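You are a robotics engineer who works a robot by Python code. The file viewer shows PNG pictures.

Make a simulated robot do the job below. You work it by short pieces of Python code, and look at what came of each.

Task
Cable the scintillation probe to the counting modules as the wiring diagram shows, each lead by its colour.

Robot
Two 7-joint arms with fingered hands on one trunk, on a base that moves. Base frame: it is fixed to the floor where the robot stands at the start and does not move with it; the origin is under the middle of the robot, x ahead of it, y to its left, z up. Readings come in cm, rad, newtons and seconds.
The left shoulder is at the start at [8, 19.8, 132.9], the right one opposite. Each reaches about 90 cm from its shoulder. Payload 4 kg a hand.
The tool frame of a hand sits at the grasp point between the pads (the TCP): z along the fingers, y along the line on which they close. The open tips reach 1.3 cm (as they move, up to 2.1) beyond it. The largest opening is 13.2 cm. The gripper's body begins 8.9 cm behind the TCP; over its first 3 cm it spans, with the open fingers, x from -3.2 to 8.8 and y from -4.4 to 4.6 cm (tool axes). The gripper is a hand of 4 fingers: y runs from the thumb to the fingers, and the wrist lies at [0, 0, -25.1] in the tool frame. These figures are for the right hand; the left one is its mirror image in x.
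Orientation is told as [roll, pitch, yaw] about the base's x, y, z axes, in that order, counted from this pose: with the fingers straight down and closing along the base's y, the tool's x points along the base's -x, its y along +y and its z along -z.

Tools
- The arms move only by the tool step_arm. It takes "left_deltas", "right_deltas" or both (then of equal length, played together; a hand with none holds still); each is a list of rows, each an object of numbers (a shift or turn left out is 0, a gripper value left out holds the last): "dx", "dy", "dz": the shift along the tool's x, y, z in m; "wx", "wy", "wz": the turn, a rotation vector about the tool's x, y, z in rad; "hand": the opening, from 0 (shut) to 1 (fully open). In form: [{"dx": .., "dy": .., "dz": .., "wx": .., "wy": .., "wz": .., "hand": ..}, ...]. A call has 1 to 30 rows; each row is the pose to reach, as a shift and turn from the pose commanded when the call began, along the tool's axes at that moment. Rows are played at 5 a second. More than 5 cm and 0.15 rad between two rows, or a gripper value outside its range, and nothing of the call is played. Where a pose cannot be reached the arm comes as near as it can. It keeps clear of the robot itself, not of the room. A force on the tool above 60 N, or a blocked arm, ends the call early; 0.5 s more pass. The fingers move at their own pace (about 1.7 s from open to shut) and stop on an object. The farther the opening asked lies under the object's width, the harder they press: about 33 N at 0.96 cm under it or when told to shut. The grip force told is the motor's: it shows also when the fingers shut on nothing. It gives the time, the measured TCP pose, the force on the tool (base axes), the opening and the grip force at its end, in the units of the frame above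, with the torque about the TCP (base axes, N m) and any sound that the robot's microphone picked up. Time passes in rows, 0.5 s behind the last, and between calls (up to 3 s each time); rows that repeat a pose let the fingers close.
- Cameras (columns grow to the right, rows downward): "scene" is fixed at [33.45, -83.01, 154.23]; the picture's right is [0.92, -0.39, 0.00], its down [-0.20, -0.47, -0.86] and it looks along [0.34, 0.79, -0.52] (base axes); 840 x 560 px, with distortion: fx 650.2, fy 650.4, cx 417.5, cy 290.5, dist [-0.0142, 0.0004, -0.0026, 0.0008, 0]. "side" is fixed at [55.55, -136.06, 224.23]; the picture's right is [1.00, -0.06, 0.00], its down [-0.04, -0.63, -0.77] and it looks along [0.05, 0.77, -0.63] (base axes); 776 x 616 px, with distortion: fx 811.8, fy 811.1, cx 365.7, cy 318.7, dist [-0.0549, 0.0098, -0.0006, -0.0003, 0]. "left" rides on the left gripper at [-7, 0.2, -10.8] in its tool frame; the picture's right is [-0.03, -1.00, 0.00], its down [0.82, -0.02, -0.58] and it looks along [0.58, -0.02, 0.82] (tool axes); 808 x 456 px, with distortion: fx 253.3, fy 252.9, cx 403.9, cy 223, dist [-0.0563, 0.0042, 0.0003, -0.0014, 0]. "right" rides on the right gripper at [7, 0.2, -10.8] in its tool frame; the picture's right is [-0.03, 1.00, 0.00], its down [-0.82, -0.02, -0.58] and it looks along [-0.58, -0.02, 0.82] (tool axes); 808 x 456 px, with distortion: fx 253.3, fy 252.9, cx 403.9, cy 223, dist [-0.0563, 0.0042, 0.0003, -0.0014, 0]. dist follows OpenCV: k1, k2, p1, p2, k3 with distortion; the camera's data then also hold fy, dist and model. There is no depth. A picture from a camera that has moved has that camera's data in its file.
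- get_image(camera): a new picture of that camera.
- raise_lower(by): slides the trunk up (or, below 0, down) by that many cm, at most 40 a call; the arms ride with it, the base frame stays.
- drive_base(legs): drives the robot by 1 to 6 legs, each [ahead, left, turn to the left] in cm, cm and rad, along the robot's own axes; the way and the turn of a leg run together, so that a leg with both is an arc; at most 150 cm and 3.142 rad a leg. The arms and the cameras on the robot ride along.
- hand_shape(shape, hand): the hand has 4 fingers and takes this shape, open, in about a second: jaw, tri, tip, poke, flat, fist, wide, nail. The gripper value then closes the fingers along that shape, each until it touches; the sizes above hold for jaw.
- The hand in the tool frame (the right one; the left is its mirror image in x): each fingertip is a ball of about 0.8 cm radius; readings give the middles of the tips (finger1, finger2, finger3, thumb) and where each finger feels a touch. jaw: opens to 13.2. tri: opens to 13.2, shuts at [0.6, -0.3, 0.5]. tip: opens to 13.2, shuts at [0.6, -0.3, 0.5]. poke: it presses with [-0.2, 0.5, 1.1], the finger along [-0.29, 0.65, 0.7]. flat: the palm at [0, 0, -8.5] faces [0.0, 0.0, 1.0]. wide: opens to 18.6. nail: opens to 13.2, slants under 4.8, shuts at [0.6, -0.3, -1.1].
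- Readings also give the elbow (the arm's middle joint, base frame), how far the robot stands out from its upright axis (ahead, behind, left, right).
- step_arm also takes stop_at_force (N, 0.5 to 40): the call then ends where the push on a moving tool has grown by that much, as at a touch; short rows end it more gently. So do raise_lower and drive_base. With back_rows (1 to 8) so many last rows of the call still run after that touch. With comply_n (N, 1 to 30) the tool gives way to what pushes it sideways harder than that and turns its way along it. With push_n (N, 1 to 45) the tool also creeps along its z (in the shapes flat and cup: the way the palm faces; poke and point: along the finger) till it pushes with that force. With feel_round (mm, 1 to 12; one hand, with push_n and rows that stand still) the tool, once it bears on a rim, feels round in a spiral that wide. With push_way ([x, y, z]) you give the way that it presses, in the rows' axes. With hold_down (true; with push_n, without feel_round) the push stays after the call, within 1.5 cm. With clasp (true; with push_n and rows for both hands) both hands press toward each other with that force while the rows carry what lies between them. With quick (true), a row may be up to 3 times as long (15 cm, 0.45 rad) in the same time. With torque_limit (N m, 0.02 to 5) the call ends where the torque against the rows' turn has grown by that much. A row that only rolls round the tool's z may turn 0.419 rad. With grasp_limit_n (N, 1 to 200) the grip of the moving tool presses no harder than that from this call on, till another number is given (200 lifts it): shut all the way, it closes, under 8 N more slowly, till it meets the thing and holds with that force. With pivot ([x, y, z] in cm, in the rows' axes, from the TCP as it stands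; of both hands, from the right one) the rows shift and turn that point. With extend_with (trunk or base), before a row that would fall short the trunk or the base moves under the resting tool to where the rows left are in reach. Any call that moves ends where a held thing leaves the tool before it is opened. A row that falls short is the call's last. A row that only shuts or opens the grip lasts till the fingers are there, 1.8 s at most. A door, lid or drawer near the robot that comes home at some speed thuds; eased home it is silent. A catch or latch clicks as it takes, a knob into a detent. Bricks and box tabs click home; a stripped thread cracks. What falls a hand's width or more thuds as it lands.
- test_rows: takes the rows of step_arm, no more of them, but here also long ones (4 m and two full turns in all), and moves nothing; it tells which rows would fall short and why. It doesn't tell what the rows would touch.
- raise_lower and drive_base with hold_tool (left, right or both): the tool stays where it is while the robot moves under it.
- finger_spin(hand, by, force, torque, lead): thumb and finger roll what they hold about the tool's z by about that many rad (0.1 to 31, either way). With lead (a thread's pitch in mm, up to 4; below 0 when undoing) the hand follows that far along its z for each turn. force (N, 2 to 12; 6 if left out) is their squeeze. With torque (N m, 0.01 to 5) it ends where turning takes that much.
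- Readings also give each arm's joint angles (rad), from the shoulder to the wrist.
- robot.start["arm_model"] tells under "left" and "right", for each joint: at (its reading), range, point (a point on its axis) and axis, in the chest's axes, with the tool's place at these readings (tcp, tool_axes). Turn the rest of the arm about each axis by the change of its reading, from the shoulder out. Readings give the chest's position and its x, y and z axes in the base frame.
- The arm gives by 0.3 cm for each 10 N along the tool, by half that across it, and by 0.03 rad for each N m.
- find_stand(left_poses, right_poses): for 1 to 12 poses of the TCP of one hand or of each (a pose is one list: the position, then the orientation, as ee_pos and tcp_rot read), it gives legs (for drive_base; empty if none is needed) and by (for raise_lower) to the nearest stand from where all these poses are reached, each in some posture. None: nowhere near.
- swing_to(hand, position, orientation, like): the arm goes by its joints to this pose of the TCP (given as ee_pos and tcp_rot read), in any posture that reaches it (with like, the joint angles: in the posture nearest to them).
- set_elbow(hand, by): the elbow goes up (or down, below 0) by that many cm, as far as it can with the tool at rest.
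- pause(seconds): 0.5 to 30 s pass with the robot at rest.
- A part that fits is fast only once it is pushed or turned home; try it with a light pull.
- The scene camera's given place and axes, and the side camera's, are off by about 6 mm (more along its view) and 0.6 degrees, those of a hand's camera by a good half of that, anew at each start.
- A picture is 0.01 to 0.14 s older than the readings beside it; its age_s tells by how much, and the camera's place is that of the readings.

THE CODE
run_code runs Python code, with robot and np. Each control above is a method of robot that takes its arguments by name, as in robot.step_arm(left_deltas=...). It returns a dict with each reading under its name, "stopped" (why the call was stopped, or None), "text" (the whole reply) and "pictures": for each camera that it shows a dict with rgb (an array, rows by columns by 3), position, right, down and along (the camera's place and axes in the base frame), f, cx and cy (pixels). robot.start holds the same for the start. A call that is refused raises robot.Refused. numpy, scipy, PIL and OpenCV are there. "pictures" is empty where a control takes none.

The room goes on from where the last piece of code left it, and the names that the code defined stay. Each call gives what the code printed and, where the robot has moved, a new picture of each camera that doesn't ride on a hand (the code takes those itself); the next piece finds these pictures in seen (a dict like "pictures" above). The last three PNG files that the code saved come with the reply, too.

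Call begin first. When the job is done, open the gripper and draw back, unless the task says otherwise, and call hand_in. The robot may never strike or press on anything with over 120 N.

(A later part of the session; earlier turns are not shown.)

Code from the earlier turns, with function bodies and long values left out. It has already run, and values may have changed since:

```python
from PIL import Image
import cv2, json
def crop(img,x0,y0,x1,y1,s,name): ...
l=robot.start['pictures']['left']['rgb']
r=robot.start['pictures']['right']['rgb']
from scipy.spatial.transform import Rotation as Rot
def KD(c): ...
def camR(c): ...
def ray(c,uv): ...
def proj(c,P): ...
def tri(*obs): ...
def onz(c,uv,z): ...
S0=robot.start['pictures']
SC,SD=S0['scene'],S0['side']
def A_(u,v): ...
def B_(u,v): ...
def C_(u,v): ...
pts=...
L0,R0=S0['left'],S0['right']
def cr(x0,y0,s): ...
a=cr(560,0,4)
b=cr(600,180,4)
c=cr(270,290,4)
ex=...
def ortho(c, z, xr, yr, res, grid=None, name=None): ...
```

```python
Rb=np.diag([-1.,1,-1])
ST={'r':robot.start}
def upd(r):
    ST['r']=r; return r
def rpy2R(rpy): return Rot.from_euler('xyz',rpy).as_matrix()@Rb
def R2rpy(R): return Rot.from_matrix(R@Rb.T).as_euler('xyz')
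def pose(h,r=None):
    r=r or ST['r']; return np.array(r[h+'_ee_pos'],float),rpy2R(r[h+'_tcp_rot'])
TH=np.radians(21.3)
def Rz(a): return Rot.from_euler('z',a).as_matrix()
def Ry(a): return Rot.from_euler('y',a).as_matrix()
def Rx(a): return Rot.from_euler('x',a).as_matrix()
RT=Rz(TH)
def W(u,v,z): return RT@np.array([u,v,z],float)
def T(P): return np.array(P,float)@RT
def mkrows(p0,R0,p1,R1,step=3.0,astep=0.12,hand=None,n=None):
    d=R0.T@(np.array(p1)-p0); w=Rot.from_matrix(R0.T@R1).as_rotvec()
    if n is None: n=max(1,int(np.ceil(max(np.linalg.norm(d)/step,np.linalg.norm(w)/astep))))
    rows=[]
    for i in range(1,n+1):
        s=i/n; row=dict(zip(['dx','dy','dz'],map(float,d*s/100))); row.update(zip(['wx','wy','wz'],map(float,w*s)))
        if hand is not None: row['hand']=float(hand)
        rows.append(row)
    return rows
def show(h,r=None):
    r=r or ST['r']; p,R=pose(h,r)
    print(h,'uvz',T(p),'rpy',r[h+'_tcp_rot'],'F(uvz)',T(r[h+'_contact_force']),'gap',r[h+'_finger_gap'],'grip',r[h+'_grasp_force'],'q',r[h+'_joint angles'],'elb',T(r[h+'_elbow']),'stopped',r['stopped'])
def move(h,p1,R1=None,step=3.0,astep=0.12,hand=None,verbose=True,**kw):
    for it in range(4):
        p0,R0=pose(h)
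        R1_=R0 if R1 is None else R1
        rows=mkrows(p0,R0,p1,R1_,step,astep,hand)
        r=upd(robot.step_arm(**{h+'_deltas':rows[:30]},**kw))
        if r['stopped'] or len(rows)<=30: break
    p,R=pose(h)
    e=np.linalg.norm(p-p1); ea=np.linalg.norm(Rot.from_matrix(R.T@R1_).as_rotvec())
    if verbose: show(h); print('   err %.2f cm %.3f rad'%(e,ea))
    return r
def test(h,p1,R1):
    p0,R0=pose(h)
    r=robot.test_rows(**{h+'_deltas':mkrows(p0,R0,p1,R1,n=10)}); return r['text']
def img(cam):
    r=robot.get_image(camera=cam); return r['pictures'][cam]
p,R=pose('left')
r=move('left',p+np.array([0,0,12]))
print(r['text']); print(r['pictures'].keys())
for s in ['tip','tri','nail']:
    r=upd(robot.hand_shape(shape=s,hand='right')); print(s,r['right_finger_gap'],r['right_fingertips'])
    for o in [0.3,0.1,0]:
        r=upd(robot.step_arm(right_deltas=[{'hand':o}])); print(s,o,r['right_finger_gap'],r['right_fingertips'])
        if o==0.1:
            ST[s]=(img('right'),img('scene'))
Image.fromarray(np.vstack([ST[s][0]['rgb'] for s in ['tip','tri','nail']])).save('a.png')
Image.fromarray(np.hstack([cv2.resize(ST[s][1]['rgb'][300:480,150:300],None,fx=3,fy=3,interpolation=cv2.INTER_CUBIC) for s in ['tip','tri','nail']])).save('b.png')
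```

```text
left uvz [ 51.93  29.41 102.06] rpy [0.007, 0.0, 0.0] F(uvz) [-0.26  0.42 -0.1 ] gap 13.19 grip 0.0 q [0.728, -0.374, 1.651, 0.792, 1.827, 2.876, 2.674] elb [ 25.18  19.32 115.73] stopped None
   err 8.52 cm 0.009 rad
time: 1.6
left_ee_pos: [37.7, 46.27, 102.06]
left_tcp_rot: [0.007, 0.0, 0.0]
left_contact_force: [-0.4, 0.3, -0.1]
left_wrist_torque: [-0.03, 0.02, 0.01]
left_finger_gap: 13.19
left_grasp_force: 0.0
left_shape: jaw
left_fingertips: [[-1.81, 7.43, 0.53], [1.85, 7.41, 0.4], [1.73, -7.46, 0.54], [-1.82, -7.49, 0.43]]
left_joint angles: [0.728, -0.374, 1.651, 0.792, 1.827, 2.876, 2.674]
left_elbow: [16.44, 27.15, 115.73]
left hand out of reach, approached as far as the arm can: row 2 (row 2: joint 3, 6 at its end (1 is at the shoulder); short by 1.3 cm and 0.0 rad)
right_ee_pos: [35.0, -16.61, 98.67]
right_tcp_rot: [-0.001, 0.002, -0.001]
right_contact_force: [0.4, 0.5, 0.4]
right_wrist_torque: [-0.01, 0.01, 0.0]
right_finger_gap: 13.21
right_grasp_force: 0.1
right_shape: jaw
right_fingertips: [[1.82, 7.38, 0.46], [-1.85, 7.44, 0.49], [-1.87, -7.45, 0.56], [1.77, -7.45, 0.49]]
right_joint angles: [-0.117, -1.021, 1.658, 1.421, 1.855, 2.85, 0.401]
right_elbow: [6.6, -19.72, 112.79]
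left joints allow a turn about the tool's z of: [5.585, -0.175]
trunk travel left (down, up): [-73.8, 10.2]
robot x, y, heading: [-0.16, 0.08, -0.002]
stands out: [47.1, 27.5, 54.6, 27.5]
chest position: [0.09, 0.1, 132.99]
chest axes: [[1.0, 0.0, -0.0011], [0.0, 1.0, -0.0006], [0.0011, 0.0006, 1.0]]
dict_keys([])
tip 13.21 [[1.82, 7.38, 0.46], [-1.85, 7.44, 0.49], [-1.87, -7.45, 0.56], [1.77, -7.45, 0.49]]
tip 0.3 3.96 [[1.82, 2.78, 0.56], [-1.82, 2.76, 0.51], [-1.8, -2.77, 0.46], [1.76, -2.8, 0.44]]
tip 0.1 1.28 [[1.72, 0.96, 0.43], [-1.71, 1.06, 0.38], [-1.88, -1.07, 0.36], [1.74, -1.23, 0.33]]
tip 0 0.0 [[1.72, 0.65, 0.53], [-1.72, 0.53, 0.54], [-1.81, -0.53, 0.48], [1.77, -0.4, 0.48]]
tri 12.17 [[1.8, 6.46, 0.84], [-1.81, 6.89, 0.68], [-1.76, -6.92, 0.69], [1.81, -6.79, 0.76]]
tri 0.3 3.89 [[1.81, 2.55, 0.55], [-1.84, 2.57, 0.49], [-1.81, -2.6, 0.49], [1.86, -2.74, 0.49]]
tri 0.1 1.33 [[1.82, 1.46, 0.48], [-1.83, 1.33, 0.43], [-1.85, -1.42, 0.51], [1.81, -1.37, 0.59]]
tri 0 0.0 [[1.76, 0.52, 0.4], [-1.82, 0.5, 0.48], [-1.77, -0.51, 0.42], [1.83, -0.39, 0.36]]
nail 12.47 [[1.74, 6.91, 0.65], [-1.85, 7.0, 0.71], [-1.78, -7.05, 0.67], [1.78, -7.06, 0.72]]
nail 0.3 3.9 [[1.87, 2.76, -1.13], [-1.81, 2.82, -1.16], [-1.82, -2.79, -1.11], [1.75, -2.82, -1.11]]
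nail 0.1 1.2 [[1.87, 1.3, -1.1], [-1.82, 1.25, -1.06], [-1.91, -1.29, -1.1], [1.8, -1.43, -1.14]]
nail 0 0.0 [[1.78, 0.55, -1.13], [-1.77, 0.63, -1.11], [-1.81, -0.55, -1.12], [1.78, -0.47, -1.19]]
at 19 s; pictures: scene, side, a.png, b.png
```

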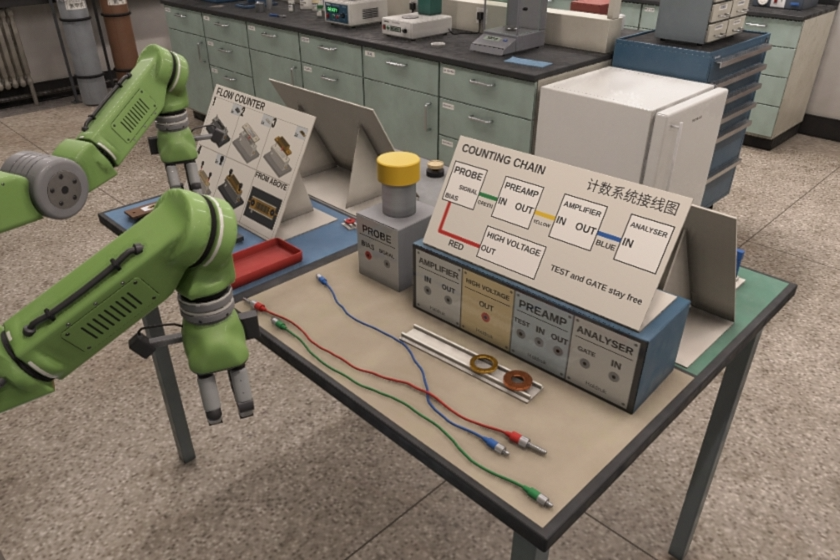

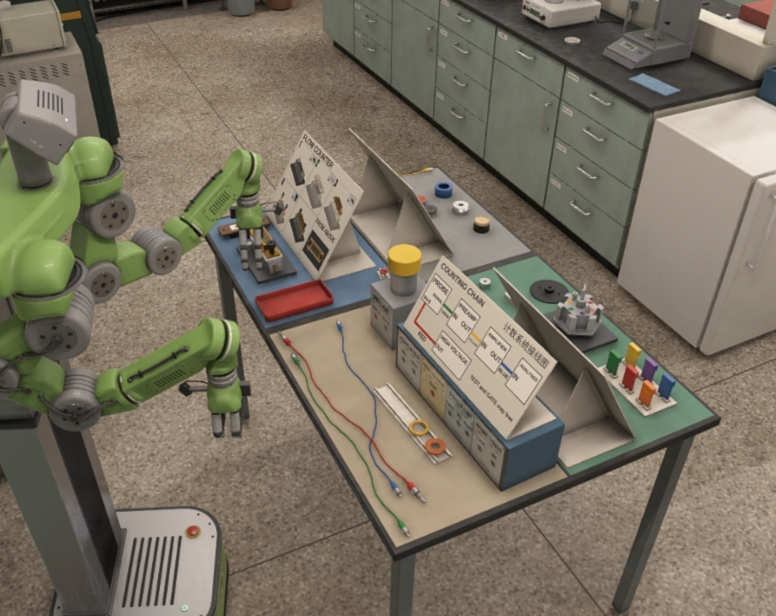

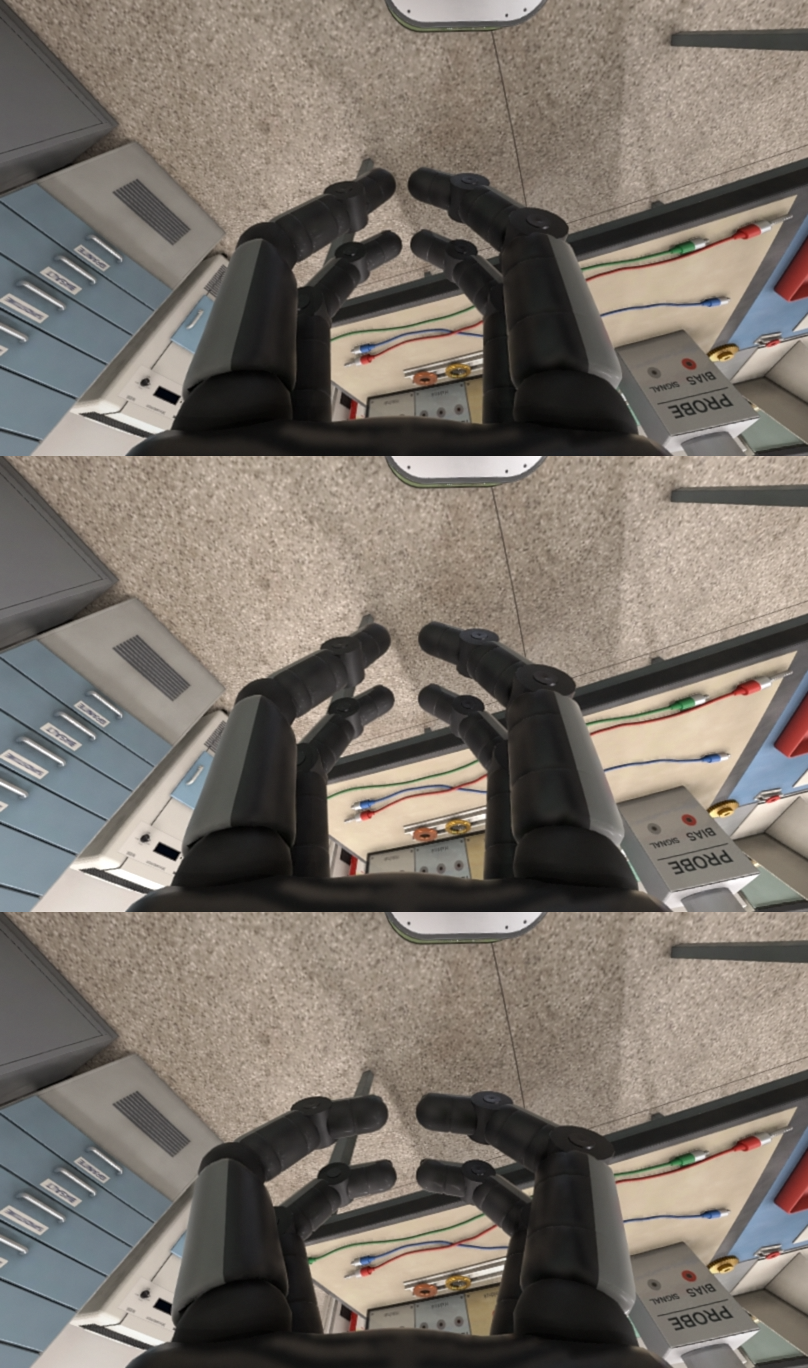

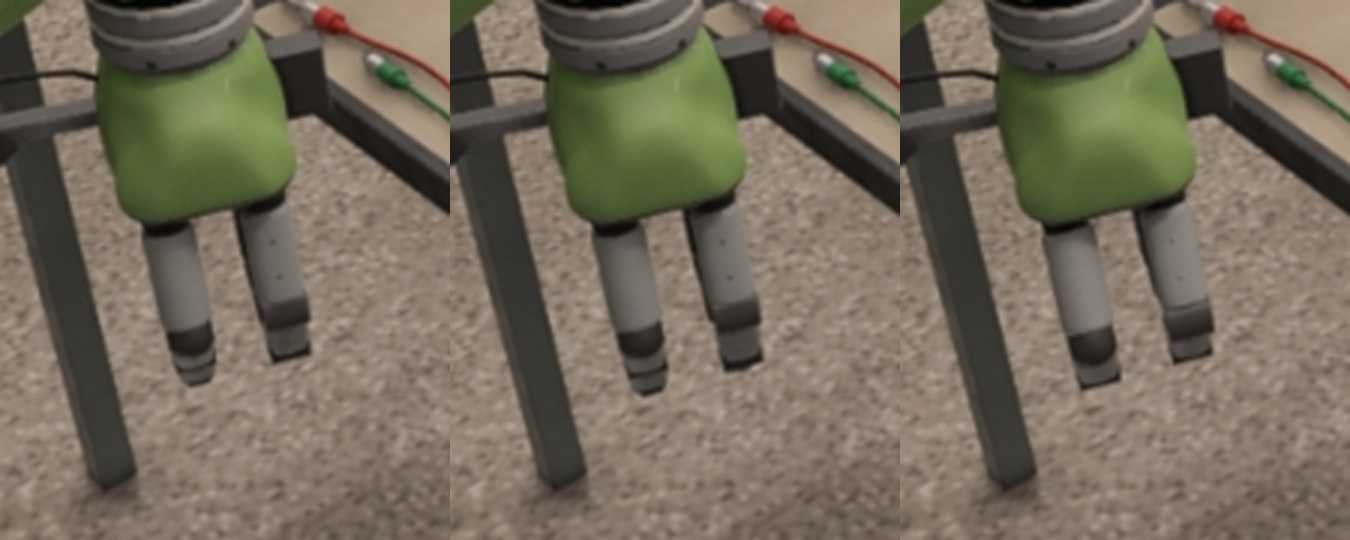

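```python
from scipy.optimize import least_squares
AM=robot.start['arm_model']
def fk(h,q,pts=False):
    m=AM[h]; R=np.eye(3); t=np.zeros(3); P=[]
    for i in range(7):
        a=np.array(m['axis'][i]);a=a/np.linalg.norm(a); p=np.array(m['point'][i])
        P.append(R@p+t)
        Ri=Rot.from_rotvec(a*(q[i]-m['at'][i])).as_matrix()
        t=R@(p-Ri@p)+t; R=R@Ri
    p=R@np.array(m['tcp'])+t; Rt=R@np.array(m['tool_axes']).T
    return (p,Rt,P) if pts else (p,Rt)
def chest(r=None):
    r=r or ST['r']; return np.array(r['chest position'],float),np.array(r['chest axes'],float).T
def ik(h,p,R,q0,C,wq=0.02,qref=None):
    c,Rc=C; pl=Rc.T@(p-c); Rl=Rc.T@R
    lo,hi=np.array(AM[h]['range']).T
    qref=np.array(q0 if qref is None else qref)
    def f(q):
        a,b=fk(h,q); return np.r_[(a-pl),30*Rot.from_matrix(b.T@Rl).as_rotvec(),wq*(q-qref)]
    s=least_squares(f,np.clip(q0,lo+1e-3,hi-1e-3),bounds=(lo,hi),max_nfev=60)
    return s.x,np.linalg.norm(s.fun[:6])
def ikall(h,p,R,C,n=16,seed=0):
    rng=np.random.default_rng(seed); lo,hi=np.array(AM[h]['range']).T; out=[]
    for i in range(n):
        q0=rng.uniform(lo,hi); q0[:4]=[0,-0.2,0.7,1.0]
        q,e=ik(h,p,R,q0,C,0.1,(lo+hi)/2)
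        if e<0.2 and not any(np.abs(q-o).max()<0.2 for o in out): out.append(q)
    return out
def GR(h,a,p,roll=0,up=True):
    # heading a (deg, table frame), pitch down p, roll about the horizontal heading axis; camera up
    z=np.array([np.cos(np.radians(p)),0,-np.sin(np.radians(p))]); x=np.array([np.sin(np.radians(p)),0,np.cos(np.radians(p))])
    if (h=='left')==up: x=-x
    R=np.c_[x,np.cross(z,x),z]
    return RT@Rz(np.radians(a))@Rx(np.radians(roll))@R
def Cat(u,v,z=133,a=0): return W(u,v,z),RT@Rz(np.radians(a))
for h,C,tg in [('right',Cat(5,-5),[((52,9,89),90),((70,9,89),90),((60,-5,100),45),((74,2.5,93.5),0),((74,-22,93.5),0),((74,-44,93.5),0),((58,-50,89),-90)]),
               ('left',Cat(5,-45),[((58,-50,89),-90),((60,-45,100),-45),((74,-55,93.5),0),((74,-30,93.5),0),((74,-17,93.5),0)])]:
    for P,a in tg:
        print(h,P,a)
        for q in ikall(h,W(*P),GR(h,a,28),C,10): print('    ',q)
```

```text
right (52, 9, 89) 90
     [-0.29 -0.26  1.28  0.32 -2.43  1.44  2.66]
     [-0.29 -0.23  1.44  0.03 -2.37  1.38  2.58]
     [-0.29 -0.08  0.61  1.07  1.53 -1.59  0.63]
right (70, 9, 89) 90
right (60, -5, 100) 45
     [-0.13 -0.47  0.86  1.56 -2.84  1.26 -2.62]
right (74, 2.5, 93.5) 0
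     [-0.61  0.09  0.84  0.63  2.08  0.88 -0.81]
     [-0.61  0.3   0.25  1.16 -0.46 -1.01  2.69]
right (74, -22, 93.5) 0
     [-0.07 -0.13  0.57  1.32  2.83  0.8  -1.67]
     [-0.07 -0.14  0.6   1.3   0.11 -0.8   1.89]
right (74, -44, 93.5) 0
     [ 0.46 -0.01  0.65  1.06  0.83 -0.89  1.12]
     [ 0.46 -0.02  0.68  1.04 -2.77  0.88 -2.5 ]
right (58, -50, 89) -90
     [ 0.07  0.12  0.5   0.94  1.49  1.82 -0.59]
     [ 0.07  0.06  0.69  0.76 -0.53 -1.79 -2.56]
left (58, -50, 89) -90
     [-0.06 -0.    1.11  0.22 -2.55  1.69  2.43]
     [-0.06  0.07  0.63  0.82  1.65 -1.81  0.55]
left (60, -45, 100) -45
     [-0.13 -0.47  0.85  1.57 -2.83  1.27 -2.62]
left (74, -55, 93.5) 0
     [-0.65  0.17  0.79  0.59  2.03  0.9  -0.76]
     [-0.65  0.36  0.22  1.11 -0.5  -1.02  2.75]
left (74, -30, 93.5) 0
     [-0.12 -0.15  0.63  1.27  2.77  0.79 -1.59]
     [-0.12 -0.12  0.57  1.32  0.05 -0.81  1.97]
left (74, -17, 93.5) 0
     [ 0.21 -0.38  1.34  0.55 -2.86  0.55 -2.19]
     [ 0.21 -0.17  0.72  1.18  0.5  -0.79  1.44]
at 19 s; pictures: none, as the robot has not moved
```

```python
def base():
    x,y,a=ST['r']['robot x, y, heading']; return T([x,y,0])[:2],a-TH
def drive_to(u,v,a=0,first='turn',**kw):
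    b,h=base(); a=np.radians(a); d=np.array([u,v])-b; legs=[]
    da=(a-h+np.pi)%(2*np.pi)-np.pi
    hh=a if first=='turn' else h
    dl=Rz(-hh)[:2,:2]@d
    tl=[[0,0,float(da)]] if abs(da)>0.01 else []
    ml=[[float(dl[0]),float(dl[1]),0]] if np.linalg.norm(d)>0.5 else []
    legs=tl+ml if first=='turn' else ml+tl
    r=upd(robot.drive_base(legs=legs,**kw)); b,h=base(); print('base',b,np.degrees(h),r['stopped'],r['stands out']); return r
r=upd(robot.raise_lower(by=9)); print(r['chest position'])
r=upd(robot.hand_shape(shape='jaw',hand='right'))
r=drive_to(0,-25,0)
print(r['text'])
```

```text
[0.12, 0.11, 141.62]
base [ -0.19 -25.42] 0.24321309691895204 None [47.0, 27.5, 54.4, 27.5]
time: 25.3
left_ee_pos: [27.78, 33.08, 111.16]
left_tcp_rot: [0.003, -0.006, 0.37]
left_contact_force: [0.7, 0.8, 0.0]
left_wrist_torque: [0.0, 0.05, -0.01]
left_finger_gap: 13.19
left_grasp_force: 0.0
left_shape: jaw
left_fingertips: [[-1.81, 7.43, 0.53], [1.85, 7.41, 0.4], [1.73, -7.46, 0.54], [-1.82, -7.49, 0.43]]
left_joint angles: [0.731, -0.379, 1.679, 0.768, 1.847, 2.862, 2.684]
left_elbow: [14.76, 7.61, 125.21]
right_ee_pos: [47.99, -26.52, 107.67]
right_tcp_rot: [0.002, 0.001, 0.369]
right_contact_force: [0.2, 0.0, -0.5]
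right_wrist_torque: [0.02, 0.01, -0.01]
right_finger_gap: 13.19
right_grasp_force: 0.1
right_shape: jaw
right_fingertips: [[1.78, 7.29, 0.56], [-1.81, 7.42, 0.54], [-1.86, -7.42, 0.5], [1.75, -7.39, 0.55]]
right_joint angles: [-0.115, -1.038, 1.679, 1.419, 1.847, 2.861, 0.391]
right_elbow: [22.44, -39.77, 121.66]
trunk travel left (down, up): [-82.5, 1.5]
robot x, y, heading: [9.06, -23.75, 0.376]
stands out: [47.0, 27.5, 54.4, 27.5]
chest position: [9.52, -23.58, 141.6]
chest axes: [[0.9321, 0.3621, -0.0008], [-0.3621, 0.9321, 0.0013], [0.0012, -0.001, 1.0]]
at 25 s; pictures: scene, side
```

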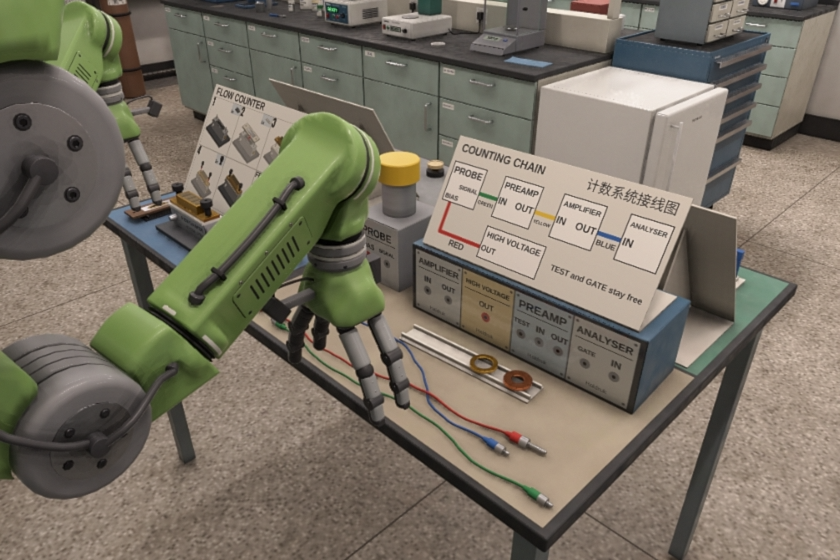

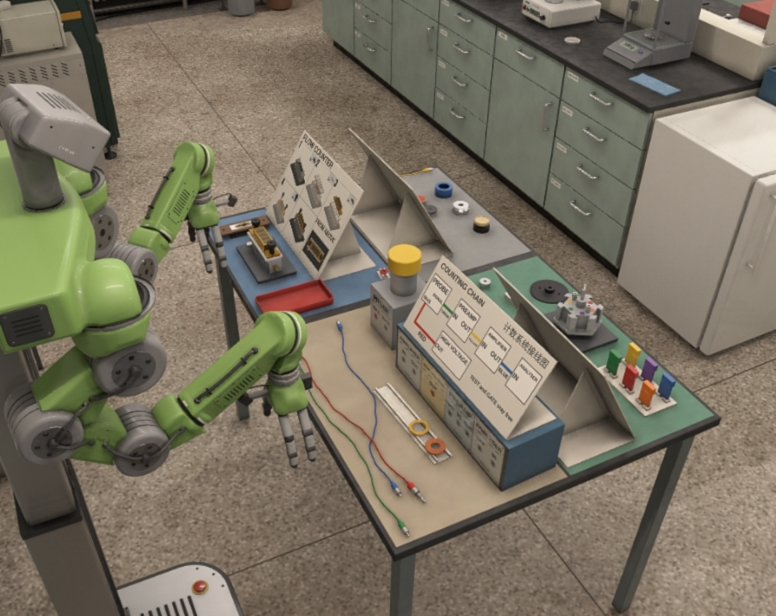

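```python
def qof(h): return np.array(ST['r'][h+'_joint angles'])
def fkw(h,q,C=None):
    c,Rc=C or chest(); p,R,P=fk(h,q,True); return c+Rc@p,Rc@R,[c+Rc@x for x in P]
def jpath(h,q0,q1,n=8):
    for s in np.linspace(0,1,n):
        p,R,P=fkw(h,q0+(q1-q0)*s); print('   tcp',T(p),'wrist',T(P[5]),'elb',T(P[3]))
QN=np.array([-0.07,-0.5,0.9,1.3,0.2,-1.0,1.7])
TG={}
for h,P in [('right',(54,-45,112)),('left',(54,-5,112))]:
    R=GR(h,0,35)
    q,e=ik(h,W(*P),R,QN,chest(),0.05); print(h,q,e); TG[h]=(W(*P),R,q)
    jpath(h,qof(h),q)
```

```text
right [-0.01 -0.82  1.15  1.72  0.35 -1.29  1.94] 0.00010268711463358876
   tcp [ 35.04 -42.12 107.77] wrist [ 35.05 -42.18 132.91] elb [  6.61 -45.41 121.74]
   tcp [ 40.1  -57.67 112.45] wrist [ 34.86 -42.6  131.88] elb [  6.37 -45.41 120.74]
   tcp [ 44.43 -65.48 125.26] wrist [ 34.65 -43.02 130.88] elb [  6.12 -45.4  119.77]
   tcp [ 48.47 -62.53 138.27] wrist [ 34.43 -43.42 129.92] elb [  5.85 -45.38 118.83]
   tcp [ 52.83 -52.12 143.69] wrist [ 34.2  -43.83 128.99] elb [  5.58 -45.36 117.93]
   tcp [ 56.78 -41.81 138.32] wrist [ 33.95 -44.22 128.1 ] elb [  5.3  -45.33 117.06]
   tcp [ 58.04 -38.7  125.27] wrist [ 33.68 -44.61 127.24] elb [  5.01 -45.3  116.23]
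   tcp [ 54. -45. 112.] wrist [ 33.41 -45.   126.42] elb [  4.72 -45.25 115.44]
left [ 0.03 -0.82  1.15  1.72  0.39 -1.29  1.9 ] 0.0001031362801137339
   tcp [ 37.77  20.7  111.35] wrist [ 37.59  20.56 136.48] elb [ 16.34   1.55 125.05]
   tcp [ 33.12  31.53 115.02] wrist [ 39.06  16.75 134.46] elb [ 15.99  -0.06 123.11]
   tcp [ 35.02  36.76 126.82] wrist [ 39.82  12.77 132.57] elb [ 15.15  -1.66 121.29]
   tcp [ 43.11  32.31 139.  ] wrist [ 39.85   8.76 130.85] elb [ 13.84  -3.14 119.65]
   tcp [ 53.33  19.62 143.93] wrist [ 39.16   4.85 129.34] elb [ 12.07  -4.4  118.21]
   tcp [ 60.43   4.88 138.38] wrist [ 37.81   1.18 128.07] elb [  9.9   -5.33 117.02]
   tcp [ 60.8   -4.65 125.29] wrist [ 35.86  -2.14 127.09] elb [  7.41  -5.83 116.11]
   tcp [ 54.  -5. 112.] wrist [ 33.41  -5.   126.4 ] elb [  4.7   -5.83 115.5 ]
at 25 s; pictures: none, as the robot has not moved
```

```python
def swing(h,p,R,q):
    r=upd(robot.swing_to(hand=h,position=[float(x) for x in p],orientation=[float(x) for x in R2rpy(R)],like=[float(x) for x in q])); show(h); return r
for h in ['right','left']:
    try:
        r=swing(h,*TG[h])
    except robot.Refused as e: print(h,e)
print(r['text'])
a,b=img('left'),img('right')
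Image.fromarray(np.vstack([a['rgb'],b['rgb']])).save('a.png')
```

```text
right uvz [ 54.06 -44.99 112.04] rpy [0.004, 0.963, -2.767] F(uvz) [-0.27 -0.43  0.6 ] gap 13.19 grip 0.0 q [0.002, -0.853, 1.194, 1.703, 0.356, -1.271, 1.92] elb [  4.6  -45.21 115.75] stopped None
left uvz [ 38.33  27.57 124.29] rpy [-0.815, 1.176, -1.956] F(uvz) [-0.28  0.65 -1.5 ] gap 13.19 grip 0.1 q [0.267, -0.635, 1.538, 1.197, 1.274, 1.902, 1.686] elb [ 13.51  -3.87 118.73] stopped stopped (left hand): the arm was blocked (arm near the robot's body); the commanded pose is now the measured one
time: 32.7
left_ee_pos: [25.7, 39.61, 124.29]
left_tcp_rot: [-0.815, 1.176, -1.956]
left_contact_force: [-0.5, 0.5, -1.5]
left_wrist_torque: [0.1, 0.06, -0.05]
left_finger_gap: 13.19
left_grasp_force: 0.1
left_shape: jaw
left_fingertips: [[-1.81, 7.43, 0.53], [1.85, 7.41, 0.4], [1.73, -7.46, 0.54], [-1.82, -7.49, 0.43]]
left_joint angles: [0.267, -0.635, 1.538, 1.197, 1.274, 1.902, 1.686]
left_elbow: [13.99, 1.3, 118.73]
right_ee_pos: [66.59, -22.31, 111.58]
right_tcp_rot: [0.002, 0.955, -2.767]
right_contact_force: [0.3, -0.7, -1.1]
right_wrist_torque: [0.04, -0.12, 0.01]
right_finger_gap: 13.19
right_grasp_force: 0.1
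right_shape: jaw
right_fingertips: [[1.77, 7.36, 0.55], [-1.81, 7.42, 0.54], [-1.86, -7.42, 0.5], [1.75, -7.39, 0.55]]
right_joint angles: [0.0, -0.904, 1.285, 1.669, 0.36, -1.288, 1.929]
right_elbow: [20.55, -40.47, 115.43]
trunk travel left (down, up): [-80.7, 3.3]
robot x, y, heading: [9.05, -23.73, 0.376]
stands out: [56.5, 27.5, 55.1, 28.0]
chest position: [9.37, -23.29, 139.91]
chest axes: [[0.9321, 0.3622, -0.0011], [-0.3622, 0.9321, -0.0007], [0.0008, 0.0011, 1.0]]
stops so far: 1
stopped (left hand): the arm was blocked (arm near the robot's body); the commanded pose is now the measured one
at 33 s; pictures: scene, side, a.png
```

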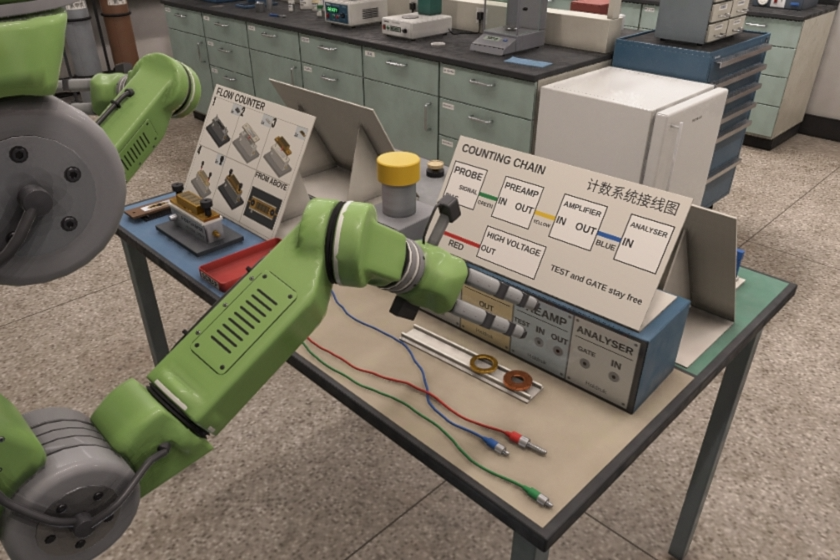

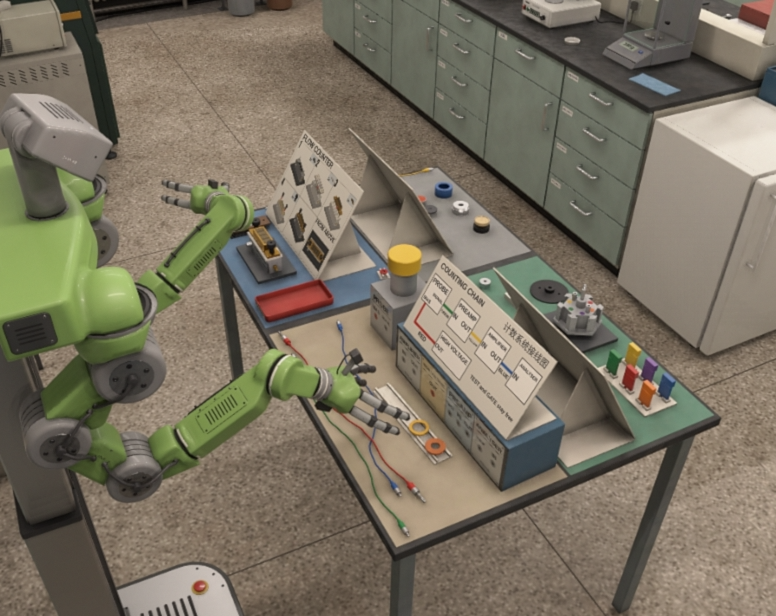

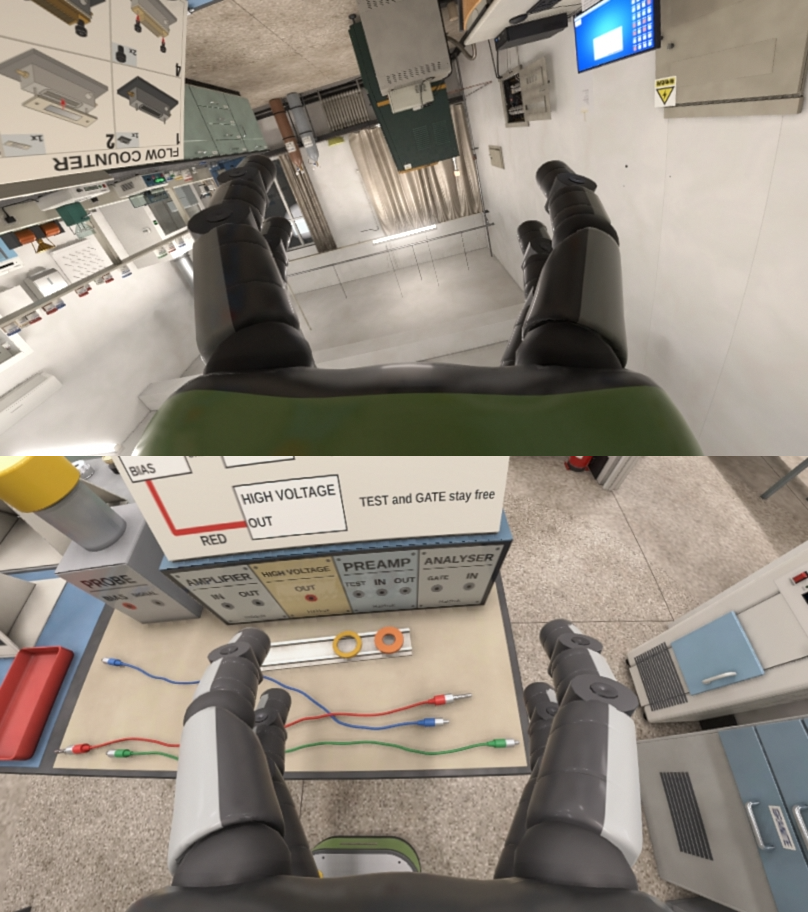

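```python
qt=np.array([0.3,-0.45,0.95,1.3,0.7,-1.3,1.5])
jpath('left',qof('left'),qt)
p,R,_=fkw('left',qt); print(T(p),RT.T@R)
```

```text
tcp [ 38.21  27.51 124.49] wrist [ 40.57   3.39 131.13] elb [ 13.41  -4.02 118.83]
   tcp [ 42.37  28.52 132.06] wrist [ 40.91   3.65 128.78] elb [ 13.3   -4.02 117.7 ]
   tcp [ 49.11  25.3  136.93] wrist [ 41.17   3.89 126.45] elb [ 13.16  -4.04 116.6 ]
   tcp [ 56.8   19.17 136.98] wrist [ 41.32   4.1  124.13] elb [ 12.98  -4.06 115.55]
   tcp [ 63.27  12.05 131.48] wrist [ 41.39   4.29 121.85] elb [ 12.75  -4.1  114.54]
   tcp [ 66.39   5.97 121.34] wrist [ 41.37   4.45 119.6 ] elb [ 12.49  -4.16 113.57]
   tcp [ 64.81   2.47 108.89] wrist [ 41.25   4.59 117.39] elb [ 12.2   -4.22 112.65]
   tcp [58.38  2.28 97.18] wrist [ 41.05   4.7  115.22] elb [ 11.88  -4.3  111.79]
[58.38  2.28 97.18] [[-0.72  0.1   0.69]
 [ 0.05  0.99 -0.1 ]
 [-0.7  -0.03 -0.72]]
at 33 s; pictures: none, as the robot has not moved
```

```python
qt=np.array([0.35,-0.42,0.95,1.5,0.6,-1.3,1.6])
p,R,_=fkw('left',qt); print(T(p))
r=swing('left',p,R,qt)
show('right')
a,b=img('left'),img('right')
Image.fromarray(np.vstack([a['rgb'],b['rgb']])).save('a.png')
```

```text
[ 60.24   7.91 107.7 ]
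left uvz [ 60.14   7.95 107.73] rpy [0.1, -0.951, 0.339] F(uvz) [-0.35 -0.08  0.2 ] gap 13.19 grip 0.1 q [0.351, -0.585, 1.241, 1.292, 0.578, -1.201, 1.546] elb [ 11.56  -4.09 114.36] stopped None
right uvz [ 53.94 -45.04 111.63] rpy [0.002, 0.958, -2.768] F(uvz) [ 1.42 -0.77  0.1 ] gap 13.19 grip 0.0 q [0.0, -0.915, 1.312, 1.66, 0.361, -1.293, 1.93] elb [  4.87 -44.86 115.26] stopped None
at 37 s; pictures: scene, side, a.png
```

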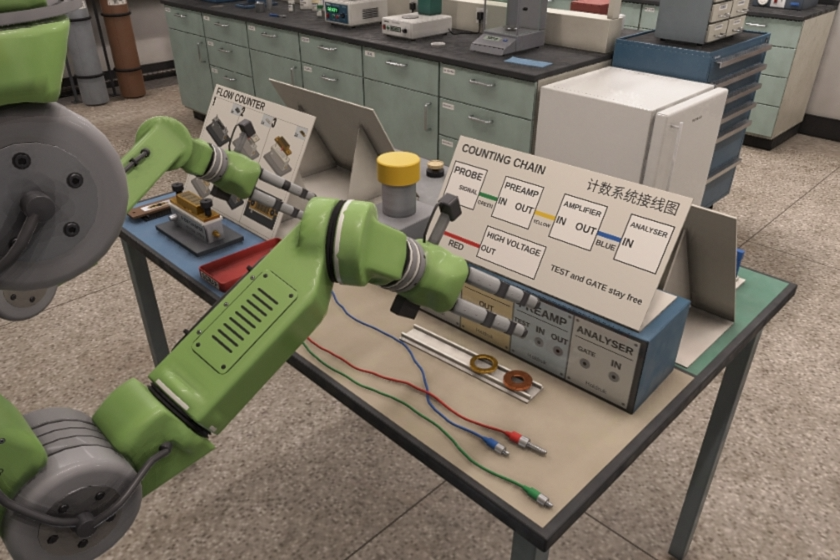

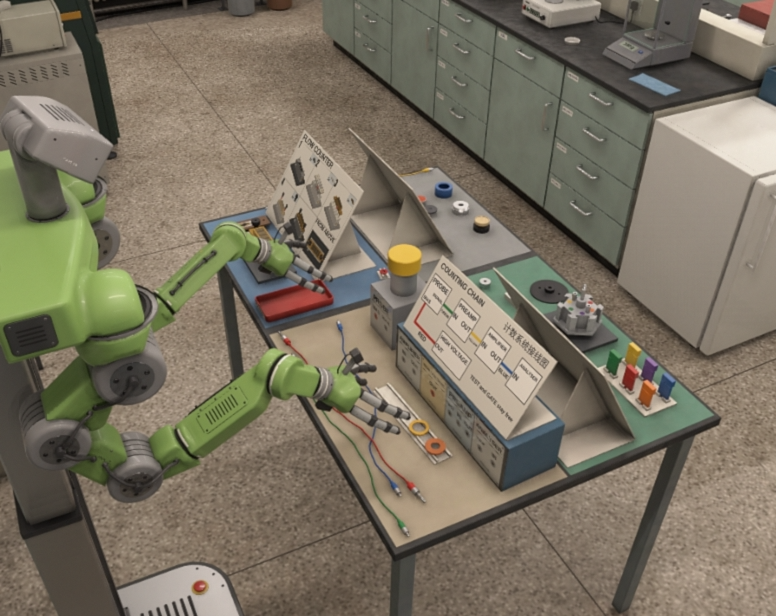

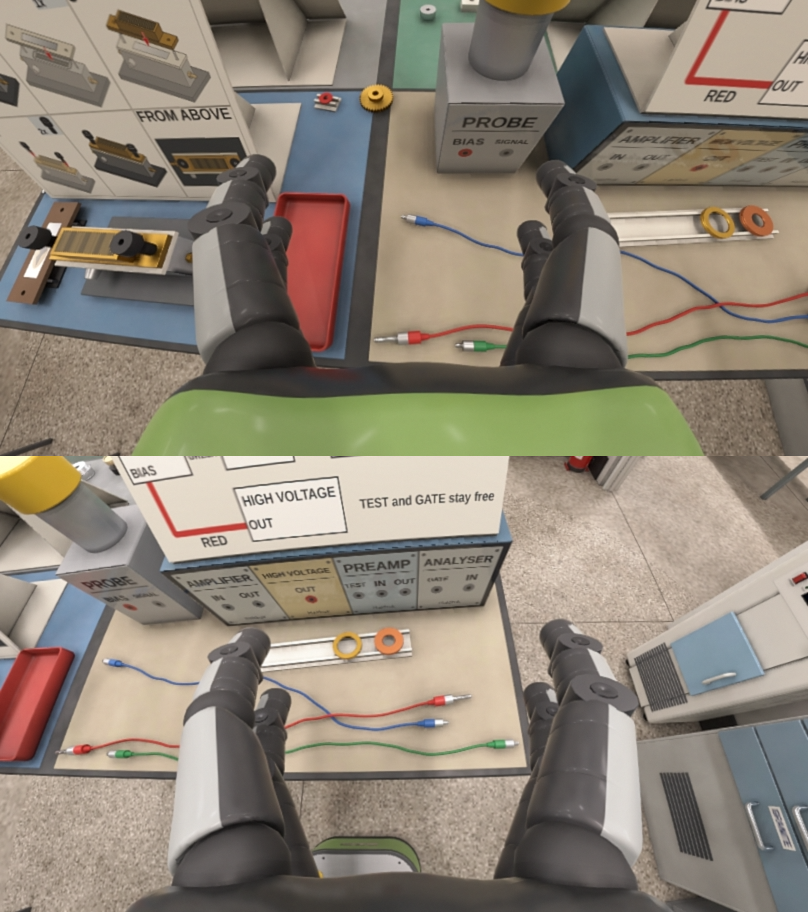

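```python
SV=[]
def snap(h):
    c=img(h); c=dict(c); c['h']=h; c['tool']=pose(h); return c
def snap(h):
    r=upd(robot.get_image(camera=h)); c=dict(r['pictures'][h]); c['h']=h; c['tool']=pose(h,r); return c
for P,a,p in [((64,-50,99),0,20),((64,-38,99),0,20),((64,-24,99),0,20),((60,-54,96),0,45)]:
    r=move('right',W(*P),GR('right',a,p),verbose=False); show('right')
    SV.append(snap('right'))
Image.fromarray(np.vstack([np.hstack([SV[0]['rgb'],SV[1]['rgb']]),np.hstack([SV[2]['rgb'],SV[3]['rgb']])])).save('a.png')
```

```text
right uvz [ 63.98 -50.03  99.06] rpy [0.008, 1.221, -2.764] F(uvz) [-0.19  0.07 -0.3 ] gap 13.19 grip 0.1 q [0.152, -0.464, 0.824, 1.255, 0.478, -0.483, 1.311] elb [  9.72 -45.33 110.41] stopped None
Traceback (most recent call last):
  File "code14", line 9, in <module>
    SV.append(snap('right'))
              ~~~~^^^^^^^^^
  File "code14", line 6, in snap
    r=upd(robot.get_image(camera=h)); c=dict(r['pictures'][h]); c['h']=h; c['tool']=pose(h,r); return c
                                                                                    ~~~~^^^^^
  File "code7", line 9, in pose
    r=r or ST['r']; return np.array(r[h+'_ee_pos'],float),rpy2R(r[h+'_tcp_rot'])
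                                    ~^^^^^^^^^^^^^
KeyError: 'right_ee_pos'
at 38 s; pictures: scene, side
```

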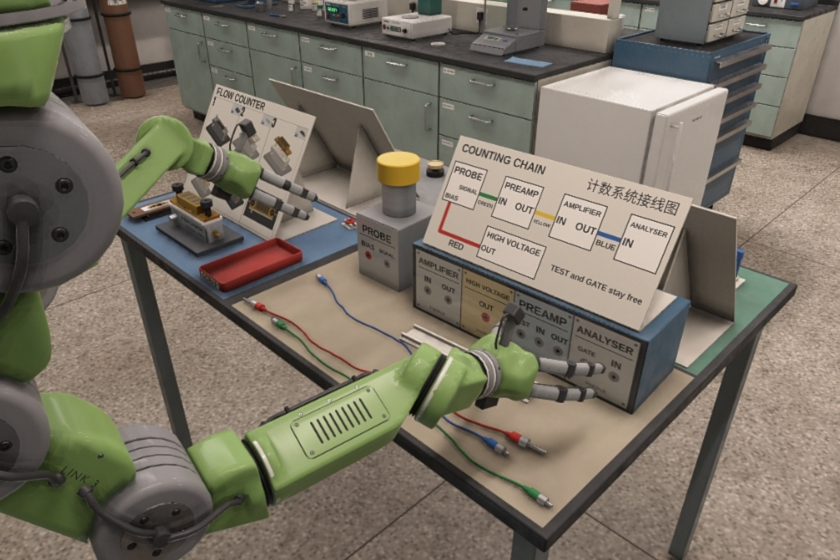

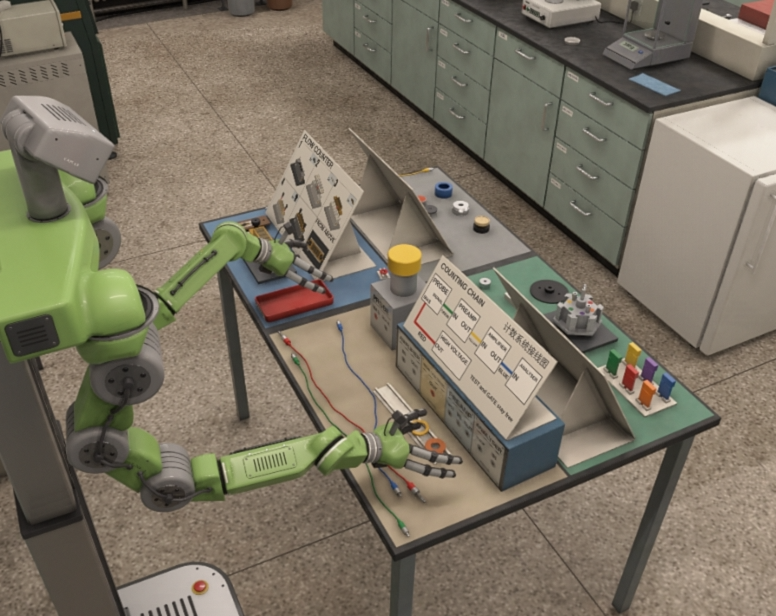

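```python
print(ST['r'].keys())
upd(robot.pause(seconds=0.5))
def snap(h):
    r=robot.get_image(camera=h); c=dict(r['pictures'][h]); c['h']=h
    if h in('left','right'): c['tool']=pose(h)
    return c
SV=[]
for P,a,p in [((64,-50,99),0,20),((65,-38,98),0,25),((64,-24,99),10,25),((60,-54,95),0,45)]:
    r=move('right',W(*P),GR('right',a,p),verbose=False); show('right')
    SV.append(snap('right'))
Image.fromarray(np.vstack([np.hstack([SV[0]['rgb'],SV[1]['rgb']]),np.hstack([SV[2]['rgb'],SV[3]['rgb']])])).save('a.png')
for c in SV:
    p,R=c['tool']; print(R.T@(c['position']-p),np.round(camR(c)@R,3).tolist())
```

```text
dict_keys(['stopped', 'text', 'taken', 'pictures'])
right uvz [ 63.97 -50.02  99.05] rpy [0.008, 1.221, -2.764] F(uvz) [ 0.6  -0.12 -0.6 ] gap 13.19 grip 0.0 q [0.152, -0.463, 0.822, 1.253, 0.478, -0.482, 1.311] elb [  9.9  -45.35 110.25] stopped None
right uvz [ 64.94 -37.97  98.16] rpy [-0.009, 1.135, -2.782] F(uvz) [ 0.12  1.13 -0.6 ] gap 13.19 grip 0.1 q [-0.204, -0.412, 0.869, 1.171, -0.215, -0.613, 2.143] elb [ 11.87 -44.32 110.59] stopped None
right uvz [ 64.04 -23.92  99.02] rpy [0.011, 1.133, -2.579] F(uvz) [-0.54  0.53  0.5 ] gap 13.19 grip 0.1 q [-0.473, -0.3, 0.833, 1.119, -0.316, -0.682, 2.288] elb [ 14.29 -41.73 111.12] stopped None
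right uvz [ 60.08 -53.96  94.83] rpy [-0.012, 0.785, -2.777] F(uvz) [ 0.87 -0.23 -0.2 ] gap 13.19 grip 0.1 q [0.264, -0.469, 1.037, 1.129, 0.539, -1.105, 1.543] elb [ 12.45 -45.94 112.04] stopped None
[  7.05   0.28 -10.97] [[-0.026, 1.0, -0.001], [-0.817, -0.022, -0.576], [-0.576, -0.014, 0.817]]
[  7.05   0.24 -10.84] [[-0.025, 1.0, 0.003], [-0.816, -0.019, -0.577], [-0.577, -0.016, 0.817]]
[  6.96   0.27 -10.99] [[-0.026, 1.0, 0.0], [-0.817, -0.021, -0.576], [-0.576, -0.016, 0.817]]
[  6.92   0.32 -10.97] [[-0.025, 1.0, -0.0], [-0.817, -0.021, -0.576], [-0.575, -0.014, 0.818]]
at 45 s; pictures: scene, side, a.png
```

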